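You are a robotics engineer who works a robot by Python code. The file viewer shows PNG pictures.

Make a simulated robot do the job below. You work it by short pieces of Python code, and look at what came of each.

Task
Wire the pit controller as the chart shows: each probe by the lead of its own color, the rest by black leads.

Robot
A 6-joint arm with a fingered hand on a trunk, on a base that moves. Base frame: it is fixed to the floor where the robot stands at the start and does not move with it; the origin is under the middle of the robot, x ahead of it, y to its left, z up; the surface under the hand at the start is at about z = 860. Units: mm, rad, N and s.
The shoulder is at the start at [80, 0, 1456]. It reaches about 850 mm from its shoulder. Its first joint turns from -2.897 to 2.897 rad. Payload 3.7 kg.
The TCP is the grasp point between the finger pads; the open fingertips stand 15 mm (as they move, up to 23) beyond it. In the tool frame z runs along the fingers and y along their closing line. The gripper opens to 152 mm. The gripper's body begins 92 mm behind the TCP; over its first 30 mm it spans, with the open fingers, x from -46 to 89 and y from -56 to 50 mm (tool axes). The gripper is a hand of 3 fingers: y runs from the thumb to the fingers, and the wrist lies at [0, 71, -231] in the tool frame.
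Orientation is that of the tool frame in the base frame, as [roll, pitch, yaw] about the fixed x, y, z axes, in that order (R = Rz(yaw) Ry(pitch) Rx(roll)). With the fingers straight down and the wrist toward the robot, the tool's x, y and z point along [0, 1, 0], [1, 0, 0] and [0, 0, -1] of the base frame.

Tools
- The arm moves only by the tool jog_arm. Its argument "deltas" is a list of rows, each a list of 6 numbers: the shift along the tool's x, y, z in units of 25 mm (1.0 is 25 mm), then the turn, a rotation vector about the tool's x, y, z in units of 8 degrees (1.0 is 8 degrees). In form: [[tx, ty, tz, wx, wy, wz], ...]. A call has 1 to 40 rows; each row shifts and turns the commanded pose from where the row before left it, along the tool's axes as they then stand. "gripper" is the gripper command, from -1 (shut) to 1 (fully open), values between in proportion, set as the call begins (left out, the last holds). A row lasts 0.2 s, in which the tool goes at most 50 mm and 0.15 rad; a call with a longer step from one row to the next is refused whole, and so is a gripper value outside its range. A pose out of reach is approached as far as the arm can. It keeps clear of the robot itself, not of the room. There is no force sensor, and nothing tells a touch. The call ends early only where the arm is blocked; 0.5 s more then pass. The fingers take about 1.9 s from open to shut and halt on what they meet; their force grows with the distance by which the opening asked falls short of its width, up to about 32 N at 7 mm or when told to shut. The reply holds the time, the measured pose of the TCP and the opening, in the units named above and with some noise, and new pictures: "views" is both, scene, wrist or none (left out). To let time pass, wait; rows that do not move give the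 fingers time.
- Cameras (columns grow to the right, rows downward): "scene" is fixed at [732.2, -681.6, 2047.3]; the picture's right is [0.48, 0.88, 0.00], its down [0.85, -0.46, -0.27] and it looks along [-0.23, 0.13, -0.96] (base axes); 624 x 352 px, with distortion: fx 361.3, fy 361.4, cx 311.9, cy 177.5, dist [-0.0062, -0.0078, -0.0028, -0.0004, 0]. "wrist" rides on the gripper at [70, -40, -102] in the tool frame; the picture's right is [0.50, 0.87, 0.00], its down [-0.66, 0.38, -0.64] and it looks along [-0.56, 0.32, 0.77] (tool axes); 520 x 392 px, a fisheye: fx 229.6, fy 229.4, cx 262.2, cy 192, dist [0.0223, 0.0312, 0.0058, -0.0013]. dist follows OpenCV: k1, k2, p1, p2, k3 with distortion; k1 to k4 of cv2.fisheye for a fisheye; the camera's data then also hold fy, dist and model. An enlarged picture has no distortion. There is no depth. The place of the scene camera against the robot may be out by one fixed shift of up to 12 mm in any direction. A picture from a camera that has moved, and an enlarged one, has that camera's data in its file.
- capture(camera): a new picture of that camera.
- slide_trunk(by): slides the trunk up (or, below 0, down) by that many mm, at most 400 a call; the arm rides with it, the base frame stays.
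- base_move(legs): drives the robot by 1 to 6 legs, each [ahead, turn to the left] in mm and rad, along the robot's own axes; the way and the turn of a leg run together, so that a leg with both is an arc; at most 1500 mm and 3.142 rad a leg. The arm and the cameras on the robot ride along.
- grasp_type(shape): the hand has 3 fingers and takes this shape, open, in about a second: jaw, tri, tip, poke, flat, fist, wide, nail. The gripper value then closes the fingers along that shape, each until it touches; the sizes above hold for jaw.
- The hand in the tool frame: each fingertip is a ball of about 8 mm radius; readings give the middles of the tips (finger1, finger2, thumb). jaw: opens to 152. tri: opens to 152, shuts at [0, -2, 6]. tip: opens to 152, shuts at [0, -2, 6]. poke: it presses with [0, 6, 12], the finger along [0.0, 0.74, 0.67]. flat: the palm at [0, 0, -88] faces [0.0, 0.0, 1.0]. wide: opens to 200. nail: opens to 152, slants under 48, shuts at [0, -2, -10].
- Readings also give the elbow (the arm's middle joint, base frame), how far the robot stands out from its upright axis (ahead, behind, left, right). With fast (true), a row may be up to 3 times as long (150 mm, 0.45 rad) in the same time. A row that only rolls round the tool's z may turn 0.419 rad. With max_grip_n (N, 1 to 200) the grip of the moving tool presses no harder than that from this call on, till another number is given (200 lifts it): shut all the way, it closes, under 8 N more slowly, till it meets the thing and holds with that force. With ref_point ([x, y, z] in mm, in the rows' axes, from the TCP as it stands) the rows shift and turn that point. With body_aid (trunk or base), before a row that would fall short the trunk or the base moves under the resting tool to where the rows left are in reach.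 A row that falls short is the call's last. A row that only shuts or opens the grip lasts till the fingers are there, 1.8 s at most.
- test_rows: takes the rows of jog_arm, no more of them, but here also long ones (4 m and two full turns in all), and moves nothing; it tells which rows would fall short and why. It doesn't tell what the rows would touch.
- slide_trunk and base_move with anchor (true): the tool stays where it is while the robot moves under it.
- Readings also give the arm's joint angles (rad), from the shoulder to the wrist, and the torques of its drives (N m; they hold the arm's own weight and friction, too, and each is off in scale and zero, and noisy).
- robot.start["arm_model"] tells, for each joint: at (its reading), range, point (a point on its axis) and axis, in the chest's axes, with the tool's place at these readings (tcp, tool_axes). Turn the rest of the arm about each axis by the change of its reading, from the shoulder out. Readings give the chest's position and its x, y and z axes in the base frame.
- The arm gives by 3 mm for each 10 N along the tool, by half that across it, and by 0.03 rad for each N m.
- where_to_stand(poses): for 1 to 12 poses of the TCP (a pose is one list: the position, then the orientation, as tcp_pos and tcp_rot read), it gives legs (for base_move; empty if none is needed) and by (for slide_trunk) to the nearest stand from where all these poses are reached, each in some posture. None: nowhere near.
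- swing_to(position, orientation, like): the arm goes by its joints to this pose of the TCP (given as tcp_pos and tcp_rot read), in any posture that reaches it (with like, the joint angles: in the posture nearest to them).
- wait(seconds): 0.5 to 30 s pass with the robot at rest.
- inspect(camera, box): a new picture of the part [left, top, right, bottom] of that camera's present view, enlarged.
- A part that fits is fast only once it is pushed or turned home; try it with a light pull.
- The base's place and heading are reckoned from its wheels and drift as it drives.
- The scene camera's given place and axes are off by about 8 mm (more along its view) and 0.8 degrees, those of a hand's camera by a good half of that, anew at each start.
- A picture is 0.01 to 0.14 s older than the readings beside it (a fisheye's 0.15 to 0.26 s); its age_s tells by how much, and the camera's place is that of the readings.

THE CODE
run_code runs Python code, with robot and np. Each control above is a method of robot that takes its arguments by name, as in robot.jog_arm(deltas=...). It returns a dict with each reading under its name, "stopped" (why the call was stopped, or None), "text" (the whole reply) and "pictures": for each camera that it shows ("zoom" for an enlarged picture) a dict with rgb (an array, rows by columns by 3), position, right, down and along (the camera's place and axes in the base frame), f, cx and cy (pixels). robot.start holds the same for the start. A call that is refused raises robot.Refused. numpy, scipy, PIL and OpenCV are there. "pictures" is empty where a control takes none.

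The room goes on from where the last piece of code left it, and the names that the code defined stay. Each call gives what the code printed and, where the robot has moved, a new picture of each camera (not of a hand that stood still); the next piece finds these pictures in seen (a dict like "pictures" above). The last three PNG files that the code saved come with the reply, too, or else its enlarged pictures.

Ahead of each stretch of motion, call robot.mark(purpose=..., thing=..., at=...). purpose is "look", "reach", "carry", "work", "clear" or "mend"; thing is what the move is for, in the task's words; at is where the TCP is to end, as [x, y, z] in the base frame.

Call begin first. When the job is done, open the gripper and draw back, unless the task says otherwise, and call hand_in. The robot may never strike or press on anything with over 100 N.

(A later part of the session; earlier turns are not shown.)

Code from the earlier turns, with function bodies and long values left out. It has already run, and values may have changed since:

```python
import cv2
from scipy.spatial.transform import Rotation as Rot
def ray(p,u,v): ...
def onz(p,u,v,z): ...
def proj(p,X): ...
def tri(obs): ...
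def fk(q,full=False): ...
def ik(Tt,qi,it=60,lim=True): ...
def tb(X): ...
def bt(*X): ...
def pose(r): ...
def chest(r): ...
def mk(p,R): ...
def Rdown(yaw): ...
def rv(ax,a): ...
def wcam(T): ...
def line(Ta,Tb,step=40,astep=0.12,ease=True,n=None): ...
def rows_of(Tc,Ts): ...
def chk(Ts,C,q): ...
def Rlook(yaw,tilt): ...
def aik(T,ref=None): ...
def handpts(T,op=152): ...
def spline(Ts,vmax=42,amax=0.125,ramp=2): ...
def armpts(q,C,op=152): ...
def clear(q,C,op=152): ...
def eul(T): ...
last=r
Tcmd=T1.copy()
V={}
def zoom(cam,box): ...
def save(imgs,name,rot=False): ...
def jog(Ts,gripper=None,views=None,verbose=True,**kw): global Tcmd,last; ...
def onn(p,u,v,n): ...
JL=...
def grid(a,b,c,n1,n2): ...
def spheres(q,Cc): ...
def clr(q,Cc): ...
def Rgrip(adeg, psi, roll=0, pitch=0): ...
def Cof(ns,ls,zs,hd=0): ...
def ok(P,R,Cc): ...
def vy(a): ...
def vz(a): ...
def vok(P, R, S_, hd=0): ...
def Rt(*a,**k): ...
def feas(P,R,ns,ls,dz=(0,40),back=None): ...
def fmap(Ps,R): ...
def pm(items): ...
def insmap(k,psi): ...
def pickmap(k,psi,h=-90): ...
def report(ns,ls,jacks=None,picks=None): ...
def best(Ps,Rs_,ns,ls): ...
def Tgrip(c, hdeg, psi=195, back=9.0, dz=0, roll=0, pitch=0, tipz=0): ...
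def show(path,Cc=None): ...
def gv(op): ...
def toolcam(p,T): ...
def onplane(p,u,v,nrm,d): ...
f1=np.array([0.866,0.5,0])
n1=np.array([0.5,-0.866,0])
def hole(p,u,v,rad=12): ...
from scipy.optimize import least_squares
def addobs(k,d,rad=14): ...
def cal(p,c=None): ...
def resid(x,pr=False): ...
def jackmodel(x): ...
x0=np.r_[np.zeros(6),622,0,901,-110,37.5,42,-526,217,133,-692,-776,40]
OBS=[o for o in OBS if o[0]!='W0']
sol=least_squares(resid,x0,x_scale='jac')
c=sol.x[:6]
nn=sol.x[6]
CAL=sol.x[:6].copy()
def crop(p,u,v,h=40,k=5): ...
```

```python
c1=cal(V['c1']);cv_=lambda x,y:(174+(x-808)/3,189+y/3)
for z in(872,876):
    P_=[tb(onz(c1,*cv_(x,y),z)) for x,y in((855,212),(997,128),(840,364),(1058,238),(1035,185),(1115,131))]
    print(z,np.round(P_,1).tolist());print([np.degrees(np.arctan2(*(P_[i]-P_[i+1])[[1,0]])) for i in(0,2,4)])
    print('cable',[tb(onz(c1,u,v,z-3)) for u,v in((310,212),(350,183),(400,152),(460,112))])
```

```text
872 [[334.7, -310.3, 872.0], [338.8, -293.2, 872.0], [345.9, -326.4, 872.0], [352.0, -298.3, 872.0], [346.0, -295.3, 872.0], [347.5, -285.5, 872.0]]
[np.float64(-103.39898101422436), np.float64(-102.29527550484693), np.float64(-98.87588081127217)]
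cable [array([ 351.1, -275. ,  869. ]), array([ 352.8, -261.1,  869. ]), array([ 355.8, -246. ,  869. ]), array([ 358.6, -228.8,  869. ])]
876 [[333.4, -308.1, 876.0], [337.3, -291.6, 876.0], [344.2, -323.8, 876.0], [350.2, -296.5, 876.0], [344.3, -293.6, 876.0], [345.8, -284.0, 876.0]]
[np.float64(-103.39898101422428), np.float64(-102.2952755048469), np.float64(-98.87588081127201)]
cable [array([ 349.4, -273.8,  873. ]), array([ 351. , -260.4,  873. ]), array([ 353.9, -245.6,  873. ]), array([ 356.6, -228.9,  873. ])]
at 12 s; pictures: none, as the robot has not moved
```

```python
def Tpick(rear,hdeg,z,psi=202,off=4.,fwd=4.5,roll=0,pitch=0):
    h=np.radians(hdeg);left=np.array([-np.sin(h),np.cos(h),0])
    return Tgrip(np.array([rear[0],rear[1],z])+left*off,hdeg,psi,back=-fwd,roll=roll,pitch=pitch)
Tg=Tpick((344.5,-294.5),-102.8,891)
path=spline([Tcmd,Tg],vmax=15,ramp=1);show(path)
jog(path)
V['d']=robot.capture(camera='wrist')['pictures']['wrist'];V['d1']=zoom('wrist',[190,110,340,260]);save([V['d1']],'a.png')
print(last['fingertips'],last['joint torques'])
```

```text
n 3 margin [0.06, 0.09, 0.11] 
 chart [22, 22, 22] probes 304.0 wall 433.0 q end [1.14, 0.56, 0.0, 0.91, -0.56, -1.9, -0.96]
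stopped None | tcp(t) [ 350.7 -291.9  891.1] err(t) [ 0.2 -0.3  0.1] roterr deg [ 0.   0.2 -0.1] open 38.2 t 12.6
[[22.8, 13.0, 6.1], [-23.5, 12.7, 6.6], [0.3, -26.9, 5.9]] [0.38, 14.29, 1.19, 4.32, -0.2, -0.16, -0.07]
at 13 s; pictures: scene, wrist, a.png
```

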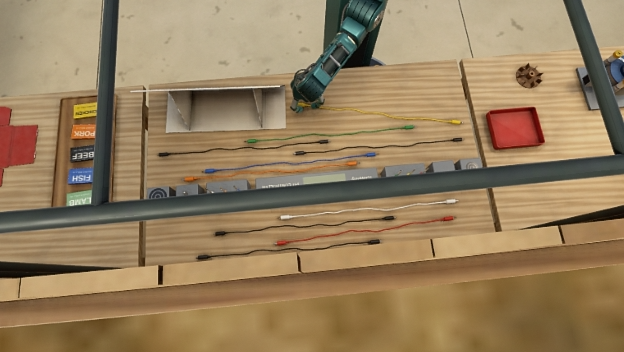

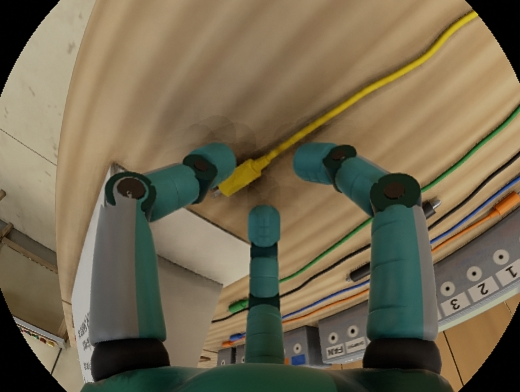

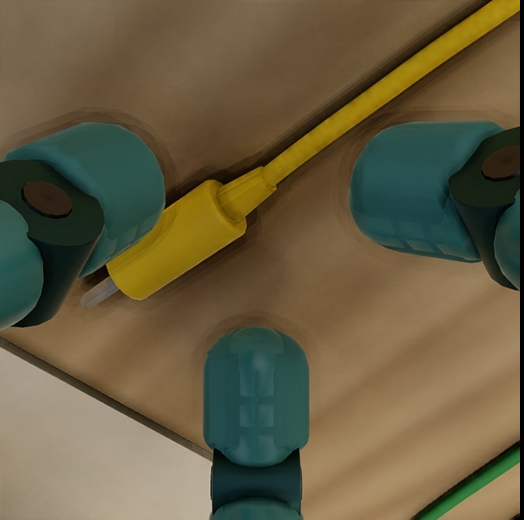

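```python
d1=cal(V['d1'])
save([crop(V['d1'],180,235,110,4)],'a.png')
X,e=tri([(c1,276.3,232.7),(d1,270,177)]);print(tb(X),e)
for z in(870,873,876):
    P_=[tb(onz(d1,u,v,z)) for u,v in((84,303),(122,278),(231,203),(270,177),(205,183),(245,231))]
    print(z,np.round(P_,1).tolist(),np.round(np.linalg.norm(np.diff(P_,axis=0),axis=1),1))
print('tips',[tb(pose(last)[:3,:3]@np.array(t)+last['tcp_pos']) for t in last['fingertips']])
print(proj(toolcam(d1,pose(last)),last['fingertips']).round(), d1['f'])
```

```text
[ 343.7 -281.9  882.3] [np.float64(0.5766446390876349), np.float64(0.5766446390875752)]
870 [[338.7, -339.7, 870.0], [341.3, -328.0, 870.0], [347.5, -297.2, 870.0], [349.6, -287.5, 870.0], [340.5, -296.8, 870.0], [354.2, -300.8, 870.0]] [12.  31.4 10.  13.1 14.3]
873 [[337.7, -337.1, 873.0], [340.3, -325.7, 873.0], [346.3, -295.6, 873.0], [348.3, -286.1, 873.0], [339.4, -295.2, 873.0], [352.8, -299.2, 873.0]] [11.7 30.7  9.7 12.8 13.9]
876 [[336.7, -334.5, 876.0], [339.2, -323.4, 876.0], [345.1, -294.1, 876.0], [347.1, -284.8, 876.0], [338.4, -293.7, 876.0], [351.4, -297.5, 876.0]] [11.4 29.9  9.5 12.4 13.6]
tips [array([ 359.9, -267.4,  885. ]), array([ 366.9, -313.1,  884.4]), array([ 324.1, -295.9,  885.3])]
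[[391. 178.]
 [255. 339.]
 [130. 175.]] 738.2
at 13 s; pictures: a.png
```

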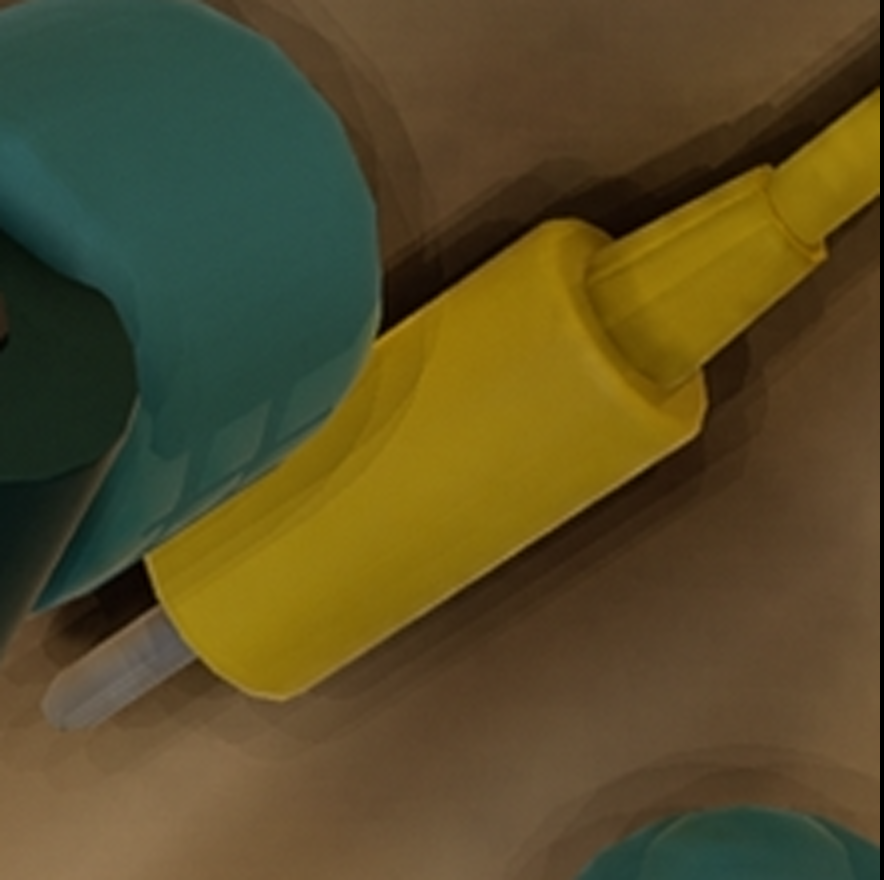

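```python
def shifted(T,d): 
    T=T.copy();T[:3,3]+=bt(*d);return T
t0=np.array(last['joint torques'])
for z in(885,881,877,874):
    Tn=Tcmd.copy();Tn[2,3]=z
    r=jog([Tn]);print(r['fingertips'],np.round(np.array(r['joint torques'])-t0,2).tolist())
    if r['tcp_pos'][2]-z>1.0 or abs(r['joint torques'][1]-t0[1])>3: break
V['e1']=zoom('wrist',[190,110,340,260]);save([V['e1']],'a.png')
```

```text
stopped None | tcp(t) [ 350.1 -292.   884.6] err(t) [-0.4 -0.4 -0.4] roterr deg [ 0.   0.1 -0.1] open 38.2 t 13.2
[[22.8, 13.0, 6.1], [-23.5, 12.7, 6.6], [0.3, -26.9, 5.9]] [-0.66, 0.62, 0.38, 0.31, -0.08, -0.07, 0.04]
stopped None | tcp(t) [ 349.6 -290.   879.8] err(t) [-0.9  1.6 -1.2] roterr deg [ 0.   0.2 -0.1] open 38.2 t 13.8
[[22.8, 13.0, 6.1], [-23.5, 12.7, 6.6], [0.3, -26.9, 5.9]] [-0.52, 0.18, 0.61, 0.04, -0.04, 0.06, 0.0]
stopped None | tcp(t) [ 351.  -291.8  876.1] err(t) [ 0.5 -0.2 -0.9] roterr deg [ 0.   0.2 -0.1] open 38.2 t 14.4
[[22.8, 13.0, 6.1], [-23.5, 12.7, 6.6], [0.3, -26.9, 5.9]] [0.58, 0.36, 0.09, 0.11, -0.02, -0.05, 0.03]
stopped None | tcp(t) [ 351.  -292.   875.7] err(t) [ 0.5 -0.4  1.7] roterr deg [ 0.   0.2 -0.1] open 38.1 t 14.9
[[22.8, 13.0, 6.1], [-23.5, 12.7, 6.6], [0.3, -26.9, 5.9]] [-0.2, -0.4, 0.53, -0.66, 0.1, 0.35, 0.08]
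at 15 s; pictures: scene, wrist, a.png
```

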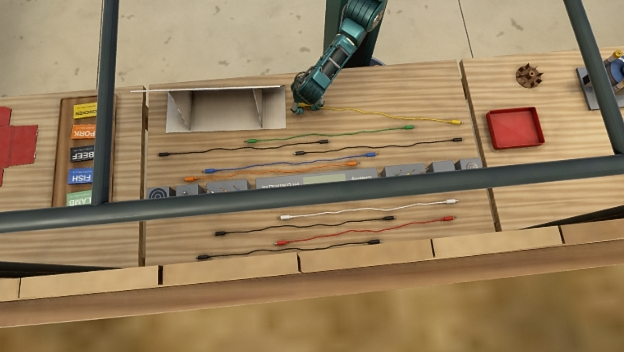

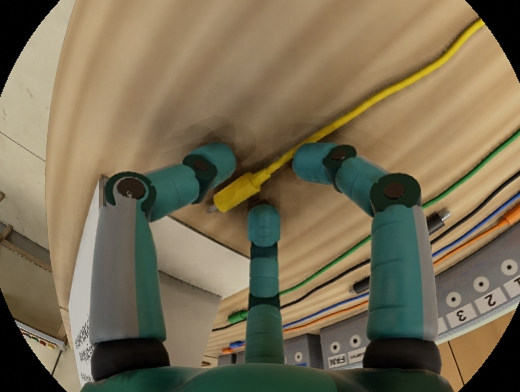

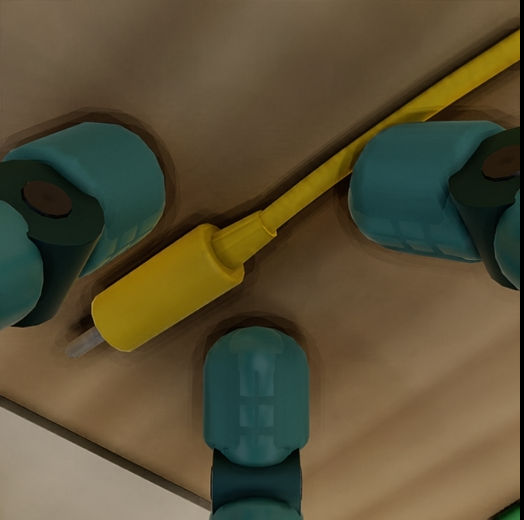

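```python
Te=pose(last)
TZ=861.
PT_OBS=[('c1','yre',276.3,232.7),('d1','yre',269.5,177),('e1','yre',268,223),('a3','yre',435,224),('b4','yre',76,204),
 ('d1','ypin',84.5,302.5),('e1','ypin',70,353.5),('b4','ypin',29,208),('a3','ypin',361,137),
 ('a1','orL',396,172),('c','orL',487,204),('d','orL',502,208),
 ('a','b2R',127,94),('c','b2R',350,262),('b2','b2R',98,126),('d','b2R',358,273),
 ('b','foot',329,111),('c','foot',126,146),('d','foot',113,163)]
PN=['yre','ypin','orL','b2R','foot'];PZ=dict(yre=6.3,ypin=6.3,orL=6.3,b2R=6.3,foot=3)
VN=['a','b','c','d','e']
EDGE=[('a1',0,87),('a1',492,268),('b2',62,249),('b2',519,175),('c6',104,159),('c6',416,48),('a2',75,124),('a2',246,186),('a2',282,200),('a2',378,237)]
def vcal(k,x):
    p=cal(V[k],x[:6]);i=VN.index(k[0]);d=x[28+6*i:34+6*i]
    R=Rot.from_rotvec(d[3:]).as_matrix();p['position']=p['position']+d[:3]
    for a in('right','down','along'): p[a]=R@p[a]
    return p
def resid2(x,pr=False):
    J=jackmodel(x[6:18]);o=[];cams={k:vcal(k,x) for k in set([t[0] for t in OBS+PT_OBS+EDGE])}
    for i,n in enumerate(PN): J[n]=np.array([x[18+2*i],x[19+2*i],TZ+PZ[n]])
    for k,j,u,v in OBS+PT_OBS:
        p=cams[k];d=bt(J[j])-p['position'];D=np.linalg.norm(d)
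        e=(ray(p,u,v)-d/D)*D;sg=(0.1+D*0.0004) if j in JL else (0.1+1.5*D/p['f'])
        o+=list(e/sg)
        if pr and np.linalg.norm(e)>0.6: print(k,j,np.round(tb(e),2).tolist())
    for k,u,v in EDGE:
        X=tb(onz(cams[k],u,v,TZ+0.5));e=X[0]-(x[6]+x[7]*(X[1]+280));o.append(e/1.5)
        if pr: print('edge',k,round(e,1),end='; ')
    return np.r_[o,x[:3]/3,x[3:6]/0.006,(x[28:].reshape(-1,6)/np.array([.6,.6,.6,.002,.002,.002])).ravel()]
x0=np.r_[np.zeros(6),622,0,901,-110,37.5,42,-526,217,133,-692,-776,40,350,-288,339,-340,580,-150,527,-330,270,-360,np.zeros(30)]
sol2=least_squares(resid2,x0,x_scale='jac');resid2(sol2.x,True)
print();print(np.round(sol2.x[:28],4).tolist());print(np.round(sol2.x[28:].reshape(-1,6)*[1,1,1,1000,1000,1000],1));print(np.round(np.sqrt(np.diag(np.linalg.inv(sol2.jac.T@sol2.jac)))[:18],4).tolist(),sol2.cost)
CAL=sol2.x[:6].copy();et=toolcam(cal(V['e1']),Te);print(et['position'],proj(et,last['fingertips']).round())
print('plug in tool',[onplane(et,u,v,[0,0,1],875.7-867.3) for u,v in((70,353.5),(110,328),(225,249),(268,223))])
```

```text
a3 yre [-0.13, -1.26, 0.28]
b4 ypin [-0.93, -0.53, -1.06]
a3 ypin [-0.86, 0.43, -0.22]
c orL [-0.22, 1.07, 0.17]
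d orL [2.05, -5.3, 1.51]
a b2R [1.04, 0.85, 0.41]
d b2R [-0.72, -2.48, 0.72]
b foot [0.88, 0.88, 0.77]
c foot [0.04, -0.68, 0.59]
edge a1 1.1; edge a1 -0.7; edge b2 0.6; edge b2 1.5; edge c6 -4.0; edge c6 0.4; edge a2 1.7; edge a2 0.1; edge a2 0.6; edge a2 1.6; 
[-2.8012, -3.4951, 2.5673, 0.0035, 0.0008, 0.0007, 617.4836, -0.0066, 900.0021, -115.6978, 37.0672, 43.4118, -527.5155, 219.2997, 128.8082, -693.6532, -784.0777, 40.1095, 347.5733, -286.5921, 336.9553, -336.6773, 576.7591, -154.6077, 520.9559, -330.2837, 261.2724, -361.0703]
[[ 0.1 -0.2  0.1 -2.2  0.5 -1.6]
 [-0.   0.4  0.2  5.3 -2.7  1.7]
 [ 0.2 -0.6 -0.3 -3.8  1.5 -0.6]
 [-0.3  0.3 -0.1  0.5  1.   1.8]
 [ 0.   0.2 -0.   0.2 -0.  -0.1]]
[0.812, 1.0197, 0.8819, 0.0018, 0.0031, 0.0029, 1.4143, 0.0047, 0.3164, 1.543, 0.1271, 1.6006, 2.3946, 1.9739, 1.7412, 2.9875, 3.4577, 0.2392] 27.06259122126263
[ 68.1 -42.5 -97.5] [[402. 195.]
 [259. 362.]
 [126. 194.]]
plug in tool [array([-42.1, -20.8,   8.4]), array([-31.5, -16.6,   8.4]), array([-3.2, -6.3,  8.4]), array([ 5.5, -2.6,  8.4])]
at 15 s; pictures: none, as the robot has not moved
```

```python
Tn=Tcmd.copy();Tn[:3,3]+=Tn[:3,:3]@np.array([-2.35,-0.85,0]);Tn[2,3]=876.8
jog([Tn])
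r=jog([Tn],gripper=gv(11));print(r['fingertips'])
V['f1']=zoom('wrist',[190,110,340,260]);Tf=pose(last);save([V['f1']],'a.png')
```

```text
stopped None | tcp(t) [ 348.5 -294.3  874.8] err(t) [-1.5 -0.2 -2. ] roterr deg [ 0.   0.2 -0.1] open 38.1 t 15.3
stopped None | tcp(t) [ 349.  -293.   877.5] err(t) [-1.1  1.1  0.7] roterr deg [-0.1  0.2 -0.1] open 16.1 t 16.4
[[7.9, 5.2, 2.9], [-11.1, 5.8, 3.8], [0.4, -12.8, 5.4]]
at 16 s; pictures: scene, wrist, a.png
```

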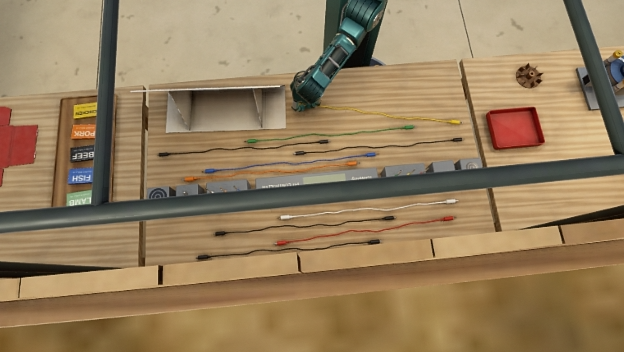

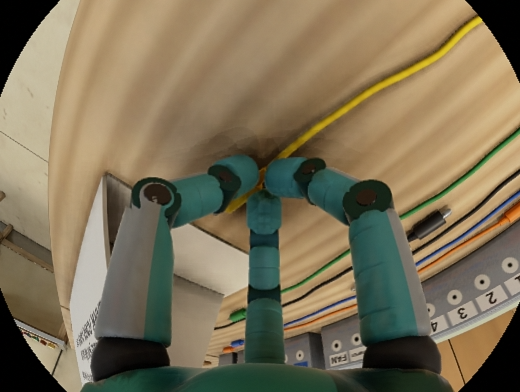

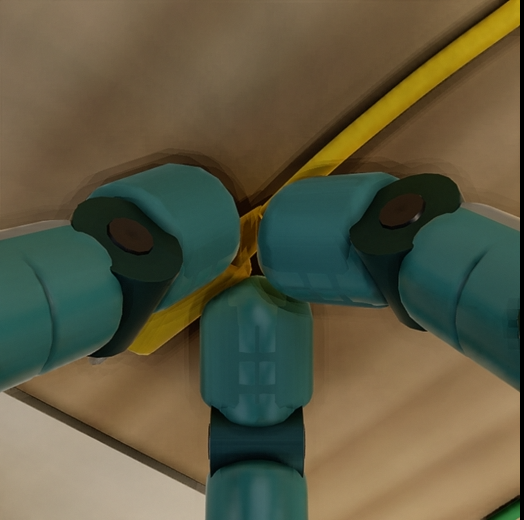

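```python
robot.mark(purpose='carry',thing='yellow lead, first plug',at=[float(x) for x in bt(590,3,902)])
path=[shifted(Tcmd,(0,0,d)) for d in(4,12,22,30)];show(path)
r=jog(path);print(r['fingertips'])
V['g1']=zoom('wrist',[190,130,340,260]);Tg=pose(last);V['g2']=zoom('scene',[280,80,330,120]);save([V['g1'],V['g2']],'a.png')
```

```text
n 4 margin [0.15, 0.12, 0.08, 0.05] 
 chart [20, 19, 20, 20] probes 300.0 wall 433.0 q end [1.14, 0.55, 0.0, 0.99, -0.57, -1.96, -1.0]
stopped None | tcp(t) [ 349.5 -294.2  907.2] err(t) [-0.6 -0.1  0.4] roterr deg [ 0.   0.2 -0.1] open 10.6 t 17.7
[[9.0, 5.4, 4.4], [-9.2, 4.8, 4.8], [0.1, -10.3, 5.2]]
at 18 s; pictures: scene, wrist, a.png
```

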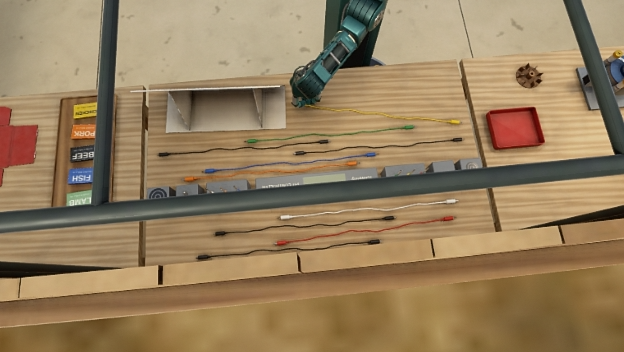

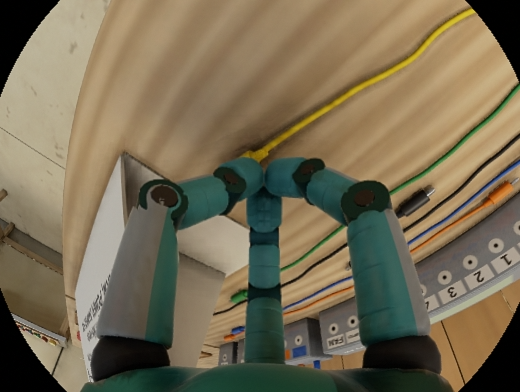

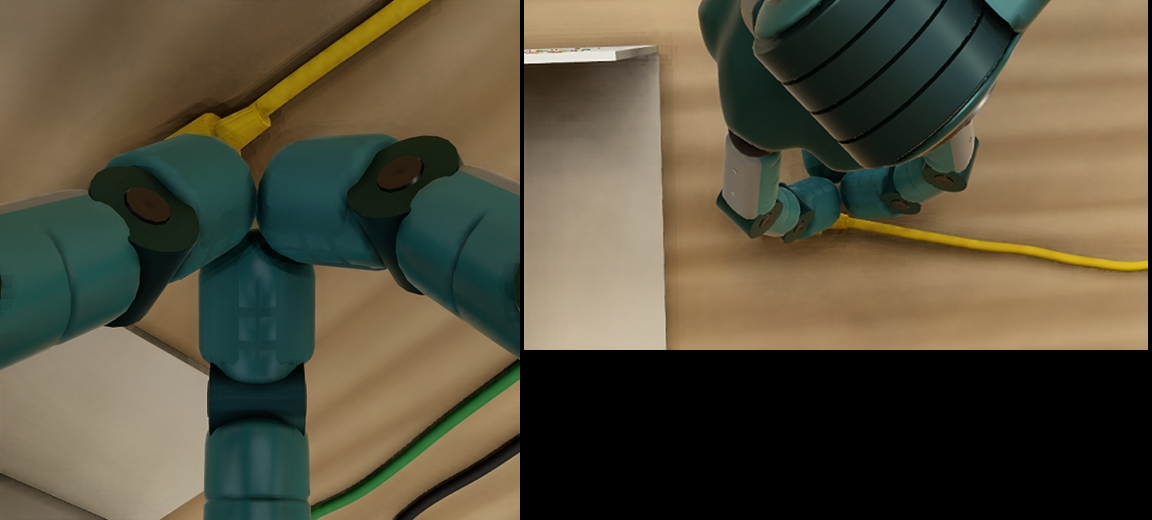

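```python
robot.mark(purpose='mend',thing='yellow lead, first plug',at=[float(x) for x in Tcmd[:3,3]-[0,0,16]])
r=jog([shifted(Tcmd,(0,0,-6)),shifted(Tcmd,(0,0,-14))],gripper=gv(36));print(r['fingertips'])
V['h1']=zoom('wrist',[190,110,340,260]);Th=pose(last);save([V['h1']],'a.png')
ft=toolcam(cal(V['f1']),Tf)
print('thumb DIP',onplane(ft,130,235,[1,0,0],9));X=onplane(ft,402,210,n1,9);print('f1 DIP',X@f1,X[2])
gt=toolcam(cal(seen['wrist']),Tg)
print('thumb PIP',onplane(gt,161,197,[1,0,0],9));X=onplane(gt,364,200,n1,9);print('f1 PIP',X@f1,X[2])
```

```text
stopped None | tcp(t) [ 348.5 -293.3  892.6] err(t) [-1.5  0.8 -0.2] roterr deg [ 0.   0.2 -0.1] open 35.4 t 18.5
[[21.8, 12.8, 6.1], [-21.7, 13.2, 5.8], [0.1, -26.2, 5.9]]
thumb DIP [  9.  -26.9 -16.8]
f1 DIP 27.244594709342795 -11.004706291338266
thumb PIP [  9.  -47.8 -40.1]
f1 PIP 45.4004713398898 -40.14943871381867
at 19 s; pictures: scene, wrist, a.png
```

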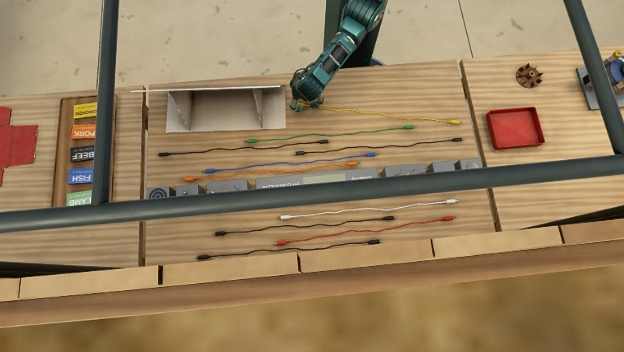

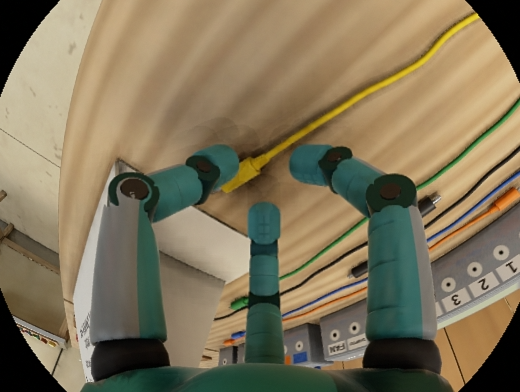

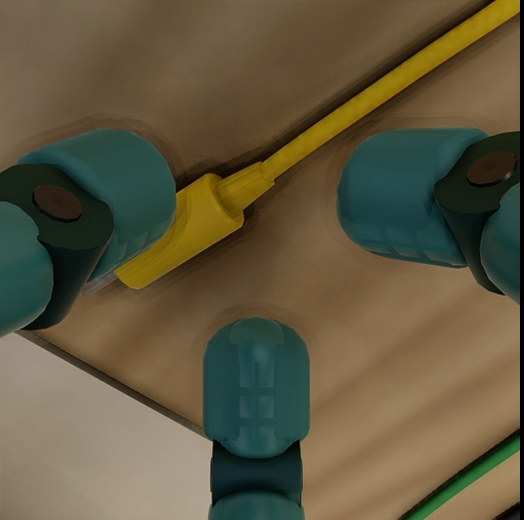

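```python
h1=cal(V['h1']);PZA=867.3
P_=[tb(onz(h1,u,v,PZA)) for u,v in((229,197),(268,172),(138,289),(242,221))];print(np.round(P_,1),np.degrees(np.arctan2(*(P_[2]-P_[3])[[1,0]])))
Tg=Tpick(P_[0],-102.5,874.5,psi=205,off=4.5,fwd=11.5)
path=[Tg@mk([0,0,-9],np.eye(3)),Tg@mk([0,0,-3],np.eye(3)),Tg];show(path)
robot.mark(purpose='mend',thing='yellow lead, first plug',at=[float(x) for x in Tg[:3,3]])
r=jog(path);print(r['fingertips'])
V['i1']=zoom('wrist',[190,110,340,260])
r=jog([Tg],gripper=gv(13));print(r['fingertips'],r['joint torques'])
V['i2']=zoom('wrist',[190,110,340,260]);Ti=pose(last);save([V['i1'],V['i2']],'a.png')
```

```text
[[ 344.5 -297.5  867.3]
 [ 346.8 -288.3  867.3]
 [ 343.8 -328.9  867.3]
 [ 350.1 -300.4  867.3]] -102.5002328339715
n 3 margin [0.19, 0.21, 0.23] 
 chart [12, 12, 12] probes 298.0 wall 435.0 q end [1.15, 0.59, 0.0, 0.78, -0.57, -1.78, -0.97]
stopped None | tcp(t) [ 350.1 -301.4  877.2] err(t) [1.  0.1 2.7] roterr deg [ 0.1  0.2 -0.3] open 35.5 t 19.4
[[22.5, 12.9, 5.4], [-22.9, 12.7, 6.3], [0.1, -26.2, 5.9]]
stopped None | tcp(t) [ 349.6 -301.1  877.5] err(t) [0.6 0.3 3. ] roterr deg [0.  0.  0.2] open 16.1 t 20.7
[[7.0, 3.7, 2.6], [-10.2, 6.1, 3.7], [0.0, -8.9, 2.6]] [0.45, 13.15, 1.38, 3.64, -0.31, 0.21, 0.01]
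at 21 s; pictures: scene, wrist, a.png
```

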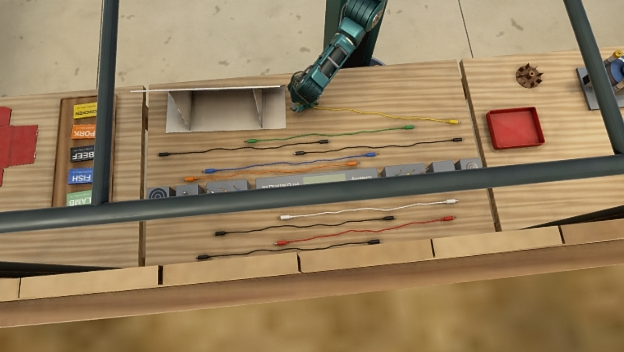

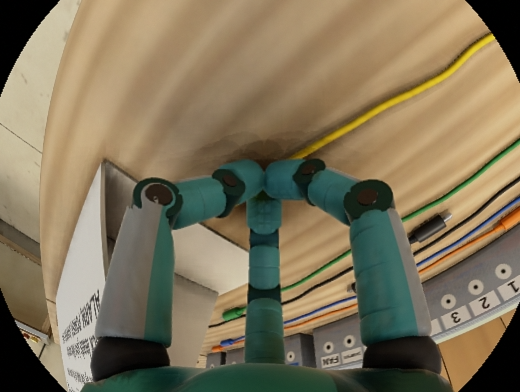

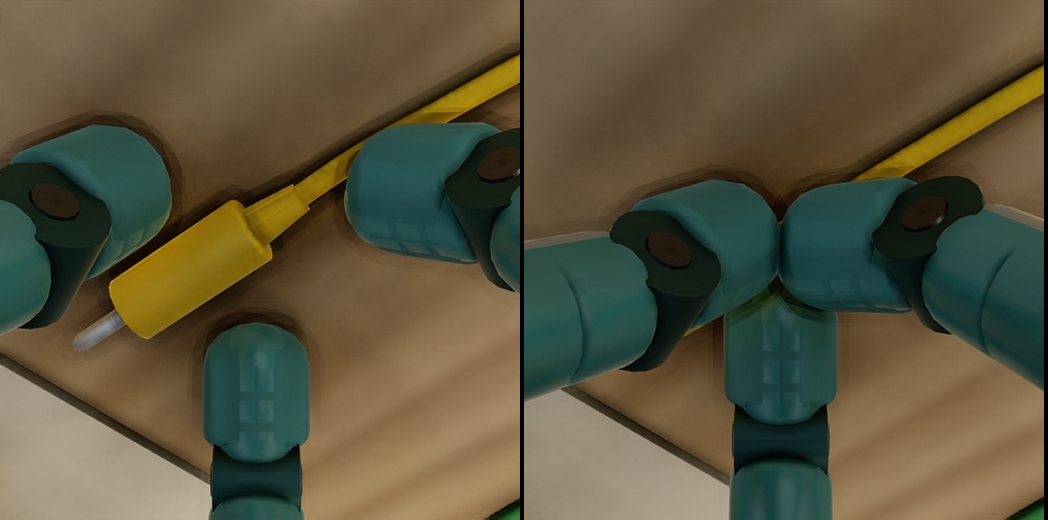

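```python
Tg0=Tcmd.copy()
r=jog([shifted(Tg0,(0,0,5)),shifted(Tg0,(0,0,5))],gripper=gv(32));print(r['fingertips'])
V['j1']=zoom('wrist',[190,110,340,260]);Tj=pose(last);save([V['j1']],'a.png')
```

```text
stopped None | tcp(t) [ 348.1 -302.6  879.1] err(t) [-0.9 -1.2 -0.4] roterr deg [0.  0.2 0.2] open 30.9 t 21.6
[[20.3, 10.6, 6.1], [-20.1, 12.3, 6.2], [0.0, -25.3, 6.8]]
at 22 s; pictures: scene, wrist, a.png
```

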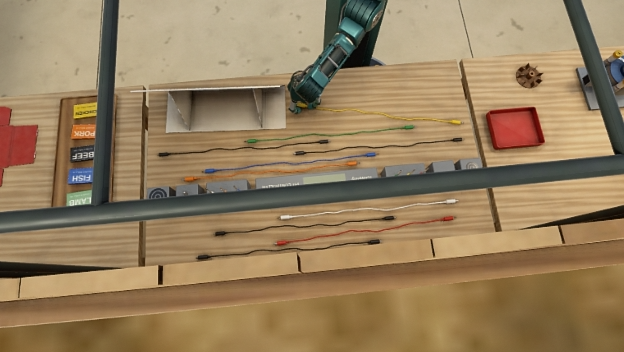

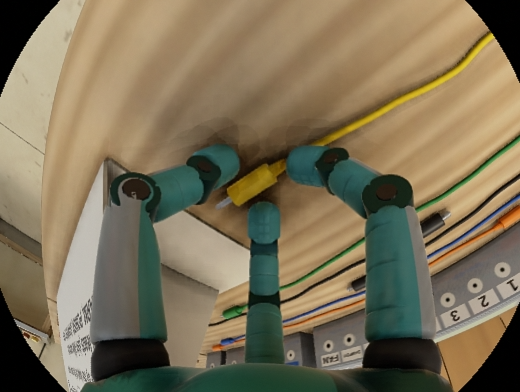

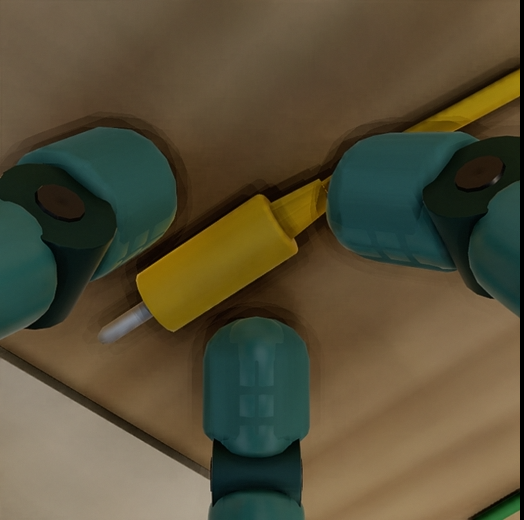

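```python
r=jog([shifted(Tcmd,(2,4,10)),shifted(Tcmd,(4,8,20))])
r=robot.grasp_type(shape='nail');print(r['text']);last=r
r=jog([Tcmd],gripper=gv(30));print(r['fingertips'])
V['k']=robot.capture(camera='wrist')['pictures']['wrist'];V['k1']=zoom('wrist',[150,110,380,300]);Tk=pose(last);V['k2']=zoom('scene',[280,80,330,120]);save([V['k1'],V['k2']],'a.png')
```

```text
stopped None | tcp(t) [ 350.9 -291.2  899.7] err(t) [-2.1  2.2  0.2] roterr deg [0.  0.2 0.2] open 31.0 t 22.7
clock: 23.6
tcp_pos: [207.4, -406.6, 899.6]
tcp_rot: [-3.139, -0.001, 1.387]
opening: 141.9
shape: nail
fingertips: [[72.2, 42.6, 5.6], [-71.9, 42.7, 6.1], [0.2, -83.8, 6.3]]
joint angles: [1.133, 0.545, 0.0, 0.965, -0.585, -1.908, -1.031]
joint torques: [-0.01, 14.54, 1.42, 4.31, -0.29, -0.15, -0.05]
elbow: [165.9, -187.9, 1178.8]
trunk travel left (down, up): [-816.0, 24.0]
robot x, y, heading: [-0.2, -2.0, -0.002]
stands out: [336.0, 268.0, 304.0, 499.0]
chest position: [-0.2, -0.6, 1454.1]
chest axes: [[1.0, 0.0, 0.0], [0.0, 1.0, 0.0002], [0.0, -0.0002, 1.0]]
stopped None | tcp(t) [ 351.1 -291.6  899.5] err(t) [-2.   1.9  0. ] roterr deg [0.  0.2 0.2] open 29.8 t 26.3
[[19.1, 11.1, -10.3], [-19.1, 11.0, -10.2], [0.6, -24.0, -9.0]]
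at 26 s; pictures: scene, wrist, a.png
```

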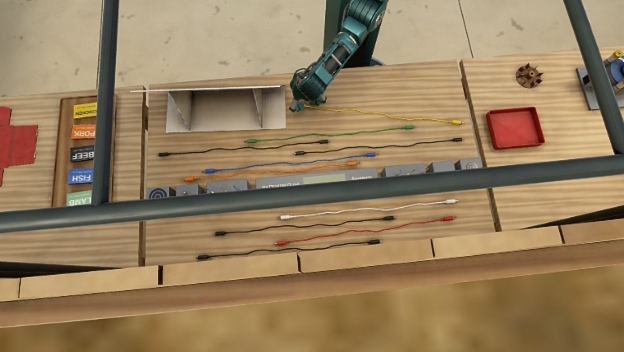

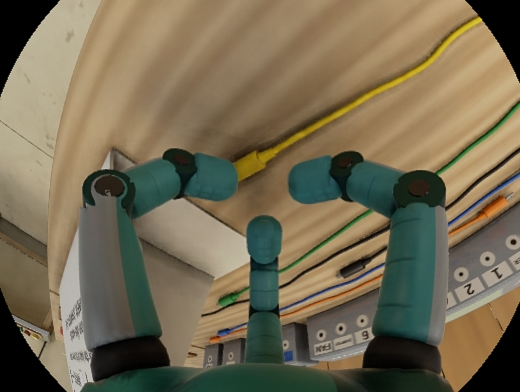

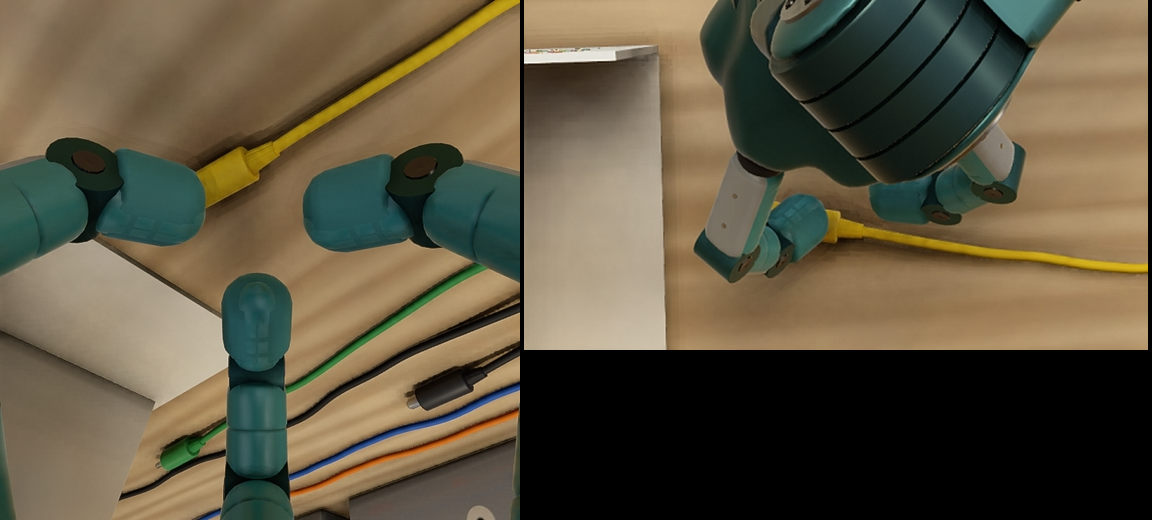

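```python
r=jog([shifted(Tcmd,(0,0,8))])
r=robot.grasp_type(shape='flat');last=r;print(r['opening'],r['fingertips'],r['clock'])
r=jog([Tcmd],gripper=0.5);print(r['fingertips'])
V['l1']=zoom('wrist',[100,80,420,392]);save([V['l1']],'a.png')
```

```text
stopped None | tcp(t) [ 351.  -293.9  907.6] err(t) [-2.1 -0.4  0.1] roterr deg [0.  0.2 0.2] open 29.7 t 26.9
147.8 [[17.5, 9.9, 14.9], [-15.7, 8.6, 14.0], [0.2, 33.0, -10.6]] 27.8
stopped None | tcp(t) [ 351.3 -294.2  907.8] err(t) [-1.7 -0.7  0.3] roterr deg [0.  0.2 0.2] open 147.8 t 33.0
[[14.8, 10.3, 14.5], [-16.1, 8.8, 15.8], [0.0, 35.2, -10.7]]
at 33 s; pictures: scene, wrist, a.png
```

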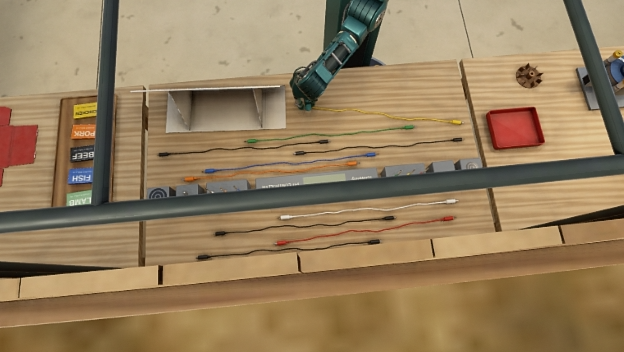

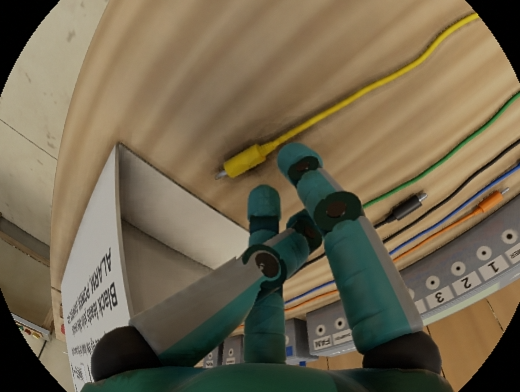

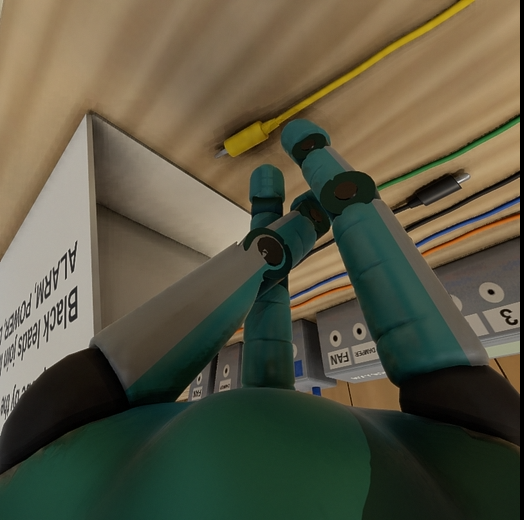

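```python
r=jog([Tcmd],gripper=-1);print(r['fingertips'])
V['l2']=zoom('wrist',[200,120,380,300]);V['l3']=zoom('scene',[280,80,330,120])
r=jog([Tcmd],gripper=1);print(r['fingertips'])
V['l4']=zoom('wrist',[200,120,380,300]);save([V['l2'],V['l4'],V['l3']],'a.png')
```

```text
stopped None | tcp(t) [ 351.3 -294.2  907.8] err(t) [-1.7 -0.7  0.3] roterr deg [0.  0.2 0.2] open 147.8 t 38.2
[[14.8, 10.3, 14.5], [-16.1, 8.8, 15.8], [0.0, 35.2, -10.7]]
stopped None | tcp(t) [ 351.3 -294.2  907.8] err(t) [-1.7 -0.7  0.3] roterr deg [0.  0.2 0.2] open 147.8 t 38.6
[[14.8, 10.3, 14.5], [-16.1, 8.8, 15.8], [0.0, 35.2, -10.7]]
at 39 s; pictures: scene, wrist, a.png
```

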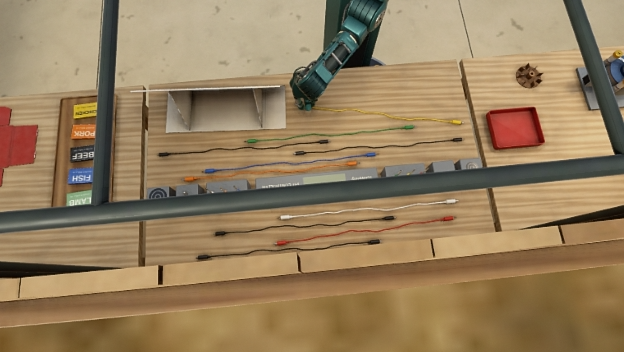

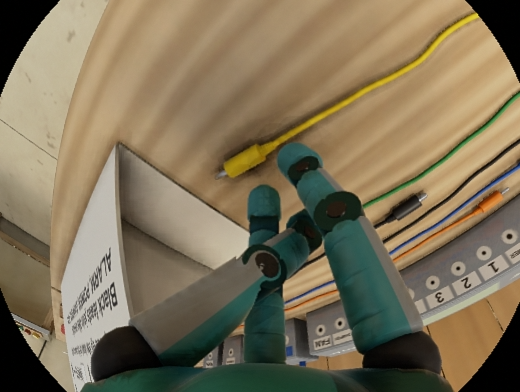

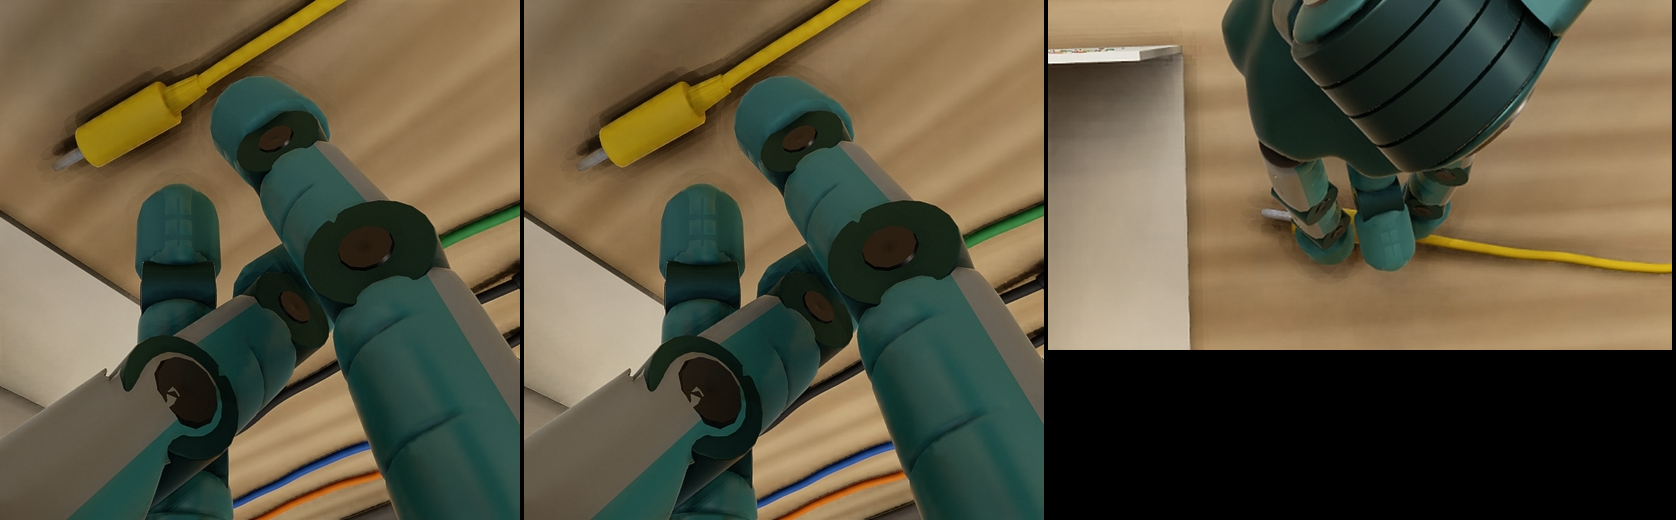

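```python
r=robot.grasp_type(shape='tip');last=r;print(r['opening'],r['fingertips'],r['clock'])
r=jog([shifted(Tcmd,(0,0,-4)),shifted(Tcmd,(0,0,-8))]+[shifted(Tcmd,(0,0,-12))]*2,gripper=gv(36));print(r['fingertips'])
V['m']=robot.capture(camera='wrist')['pictures']['wrist'];V['m1']=zoom('wrist',[190,110,340,260]);Tm=pose(last);save([V['m1'],V['h1']],'a.png')
```

```text
151.6 [[71.8, 40.7, 7.3], [-72.1, 40.8, 6.7], [-0.3, -81.4, 7.8]] 39.5
stopped None | tcp(t) [ 352.5 -292.4  895.8] err(t) [-0.5  1.1  0.3] roterr deg [0.1 0.2 0.2] open 91.5 t 40.8
[[39.8, 23.2, 6.0], [-43.1, 25.1, 7.2], [0.6, -57.1, 6.7]]
at 42 s; pictures: scene, wrist, a.png
```

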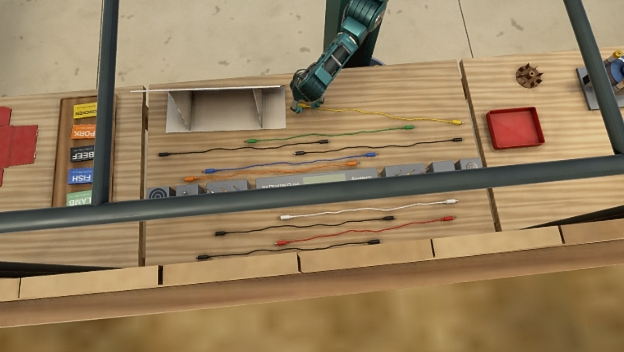

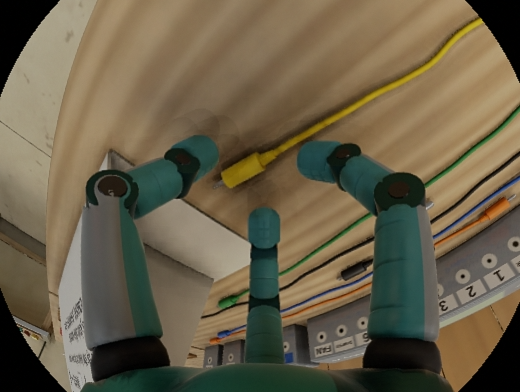

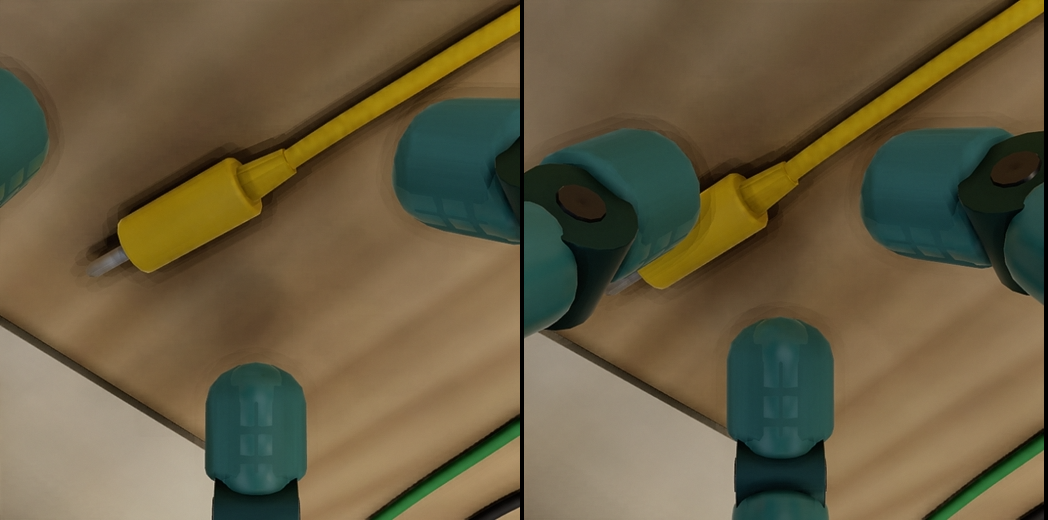

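```python
m1=cal(V['m1'])
P_=[tb(onz(m1,u,v,866.5)) for u,v in((247,186),(91,273),(148,273),(260,211),(119,222),(230,158))];print(np.round(P_,1),[np.degrees(np.arctan2(*(P_[i]-P_[j])[[1,0]])) for i,j in((1,0),(2,3),(4,5))])
hd=np.degrees(np.arctan2(*(P_[1]-P_[0])[[1,0]]))
Tg=Tpick(P_[0],hd,873.0,psi=191,off=1.0,fwd=12)
path=line(Tcmd,Tg@mk([0,0,-10],np.eye(3)),n=3)+[Tg@mk([0,0,-4],np.eye(3)),Tg];show(path)
robot.mark(purpose='mend',thing='yellow lead, first plug',at=[float(x) for x in Tg[:3,3]])
r=jog(path);print(r['fingertips'],r['joint torques'])
V['n1']=zoom('wrist',[190,110,340,260]);Tn1=pose(last);save([V['n1']],'a.png')
```

```text
[[ 350.5 -293.2  866.5]
 [ 340.4 -332.9  866.5]
 [ 349.6 -324.4  866.5]
 [ 356.5 -295.8  866.5]
 [ 336.8 -317.7  866.5]
 [ 343.7 -290.7  866.5]] [np.float64(-104.28179662358234), np.float64(-103.61230390923595), np.float64(-104.38484224662145)]
n 5 margin [0.11, 0.11, 0.12, 0.15, 0.18] 
 chart [19, 17, 16, 16, 16] probes 283.0 wall 429.0 q end [1.17, 0.68, 0.0, 0.6, -0.44, -1.83, -0.7]
stopped None | tcp(t) [ 352.2 -297.5  874.7] err(t) [-1.1  0.3  1.7] roterr deg [ 0.3  0.4 -0.1] open 35.3 t 43.1
[[21.7, 12.3, 6.2], [-22.2, 13.3, 5.4], [0.6, -25.6, 5.8]] [0.8, 13.35, 1.74, 3.22, 0.13, 0.49, 0.1]
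at 43 s; pictures: scene, wrist, a.png
```

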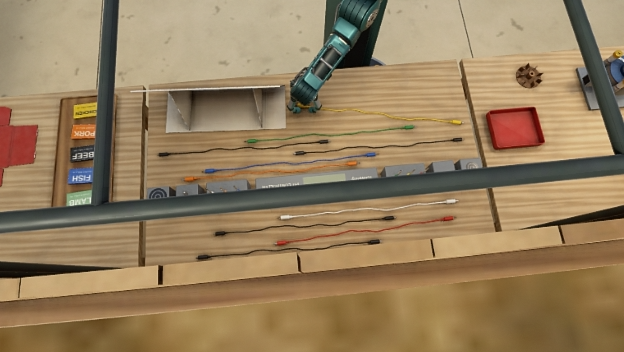

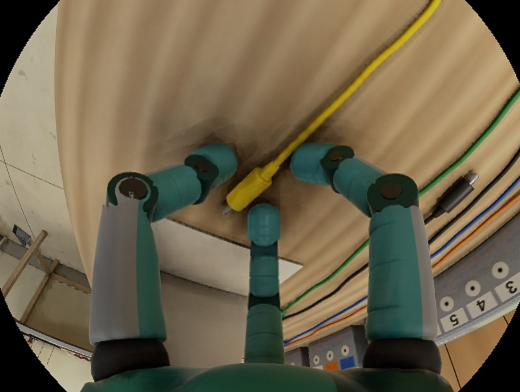

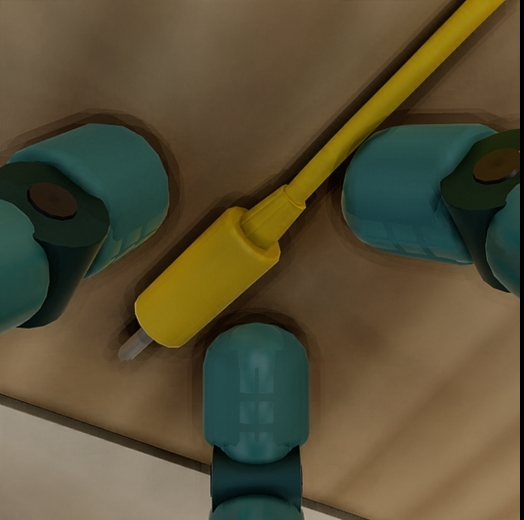

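```python
r=jog([Tcmd],gripper=-1,max_grip_n=5);print(r['fingertips'],r['joint torques'])
V['n2']=zoom('wrist',[190,110,340,260]);Tn2=pose(last)
r=robot.wait(seconds=0.5);print(r['opening'],r['fingertips'],r['tcp_pos']);last=r
V['n3']=zoom('wrist',[190,110,340,260]);save([V['n2'],V['n3']],'a.png')
```

```text
stopped None | tcp(t) [ 351.4 -296.4  873.5] err(t) [-1.9  1.4  0.5] roterr deg [ 0.1  0.4 -0.3] open 23.4 t 43.8
[[16.8, 9.4, 6.1], [-17.4, 9.7, 6.4], [-0.5, -18.7, 6.0]] [-0.07, 13.82, 1.64, 2.87, 0.27, 0.62, 0.03]
14.3 [[11.2, 6.5, 5.7], [-12.0, 7.2, 5.1], [0.6, -16.4, 6.5]] [205.6, -411.2, 873.8]
at 44 s; pictures: scene, wrist, a.png
```

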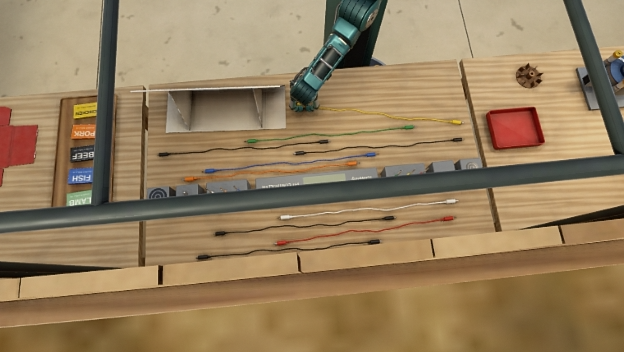

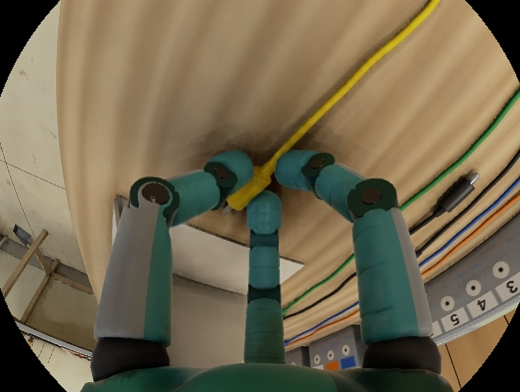

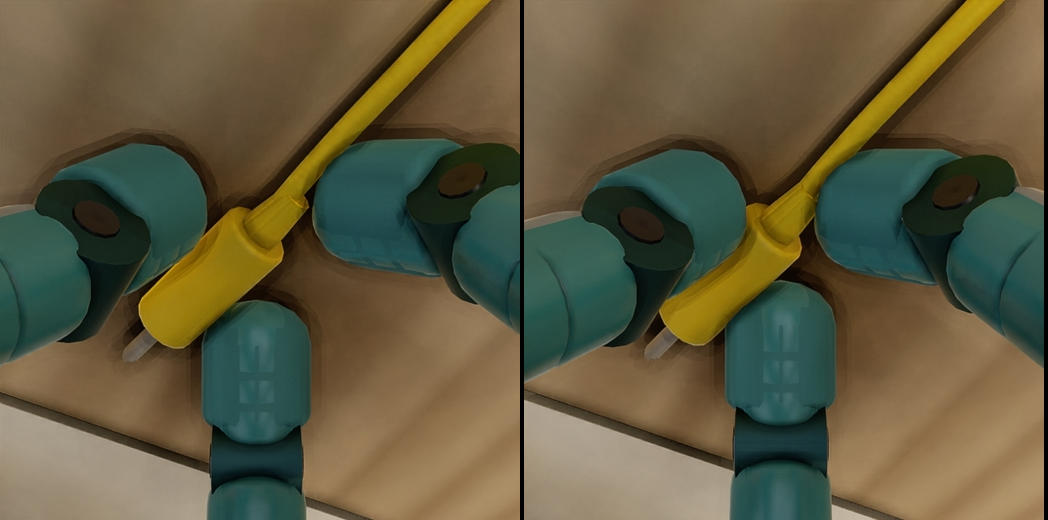

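```python
robot.mark(purpose='carry',thing='yellow lead, first plug',at=[float(x) for x in bt(590,3,902)])
path=[shifted(Tcmd,(0,0,d)) for d in(0,4,10,18,24)];show(path)
r=jog(path);print(r['fingertips'])
V['o1']=zoom('wrist',[190,110,340,260]);To=pose(last);V['o2']=zoom('scene',[280,80,330,120]);save([V['o1'],V['o2']],'a.png')
```

```text
n 5 margin [0.19, 0.17, 0.13, 0.09, 0.06] 
 chart [16, 16, 16, 16, 16] probes 283.0 wall 429.0 q end [1.17, 0.64, 0.0, 0.78, -0.46, -1.95, -0.76]
stopped None | tcp(t) [ 354.2 -297.   897.1] err(t) [0.9 0.8 0.1] roterr deg [-0.   0.2 -0. ] open 12.6 t 45.8
[[9.3, 5.1, 4.4], [-10.3, 5.7, 4.6], [-0.2, -14.2, 6.7]]
at 46 s; pictures: scene, wrist, a.png
```

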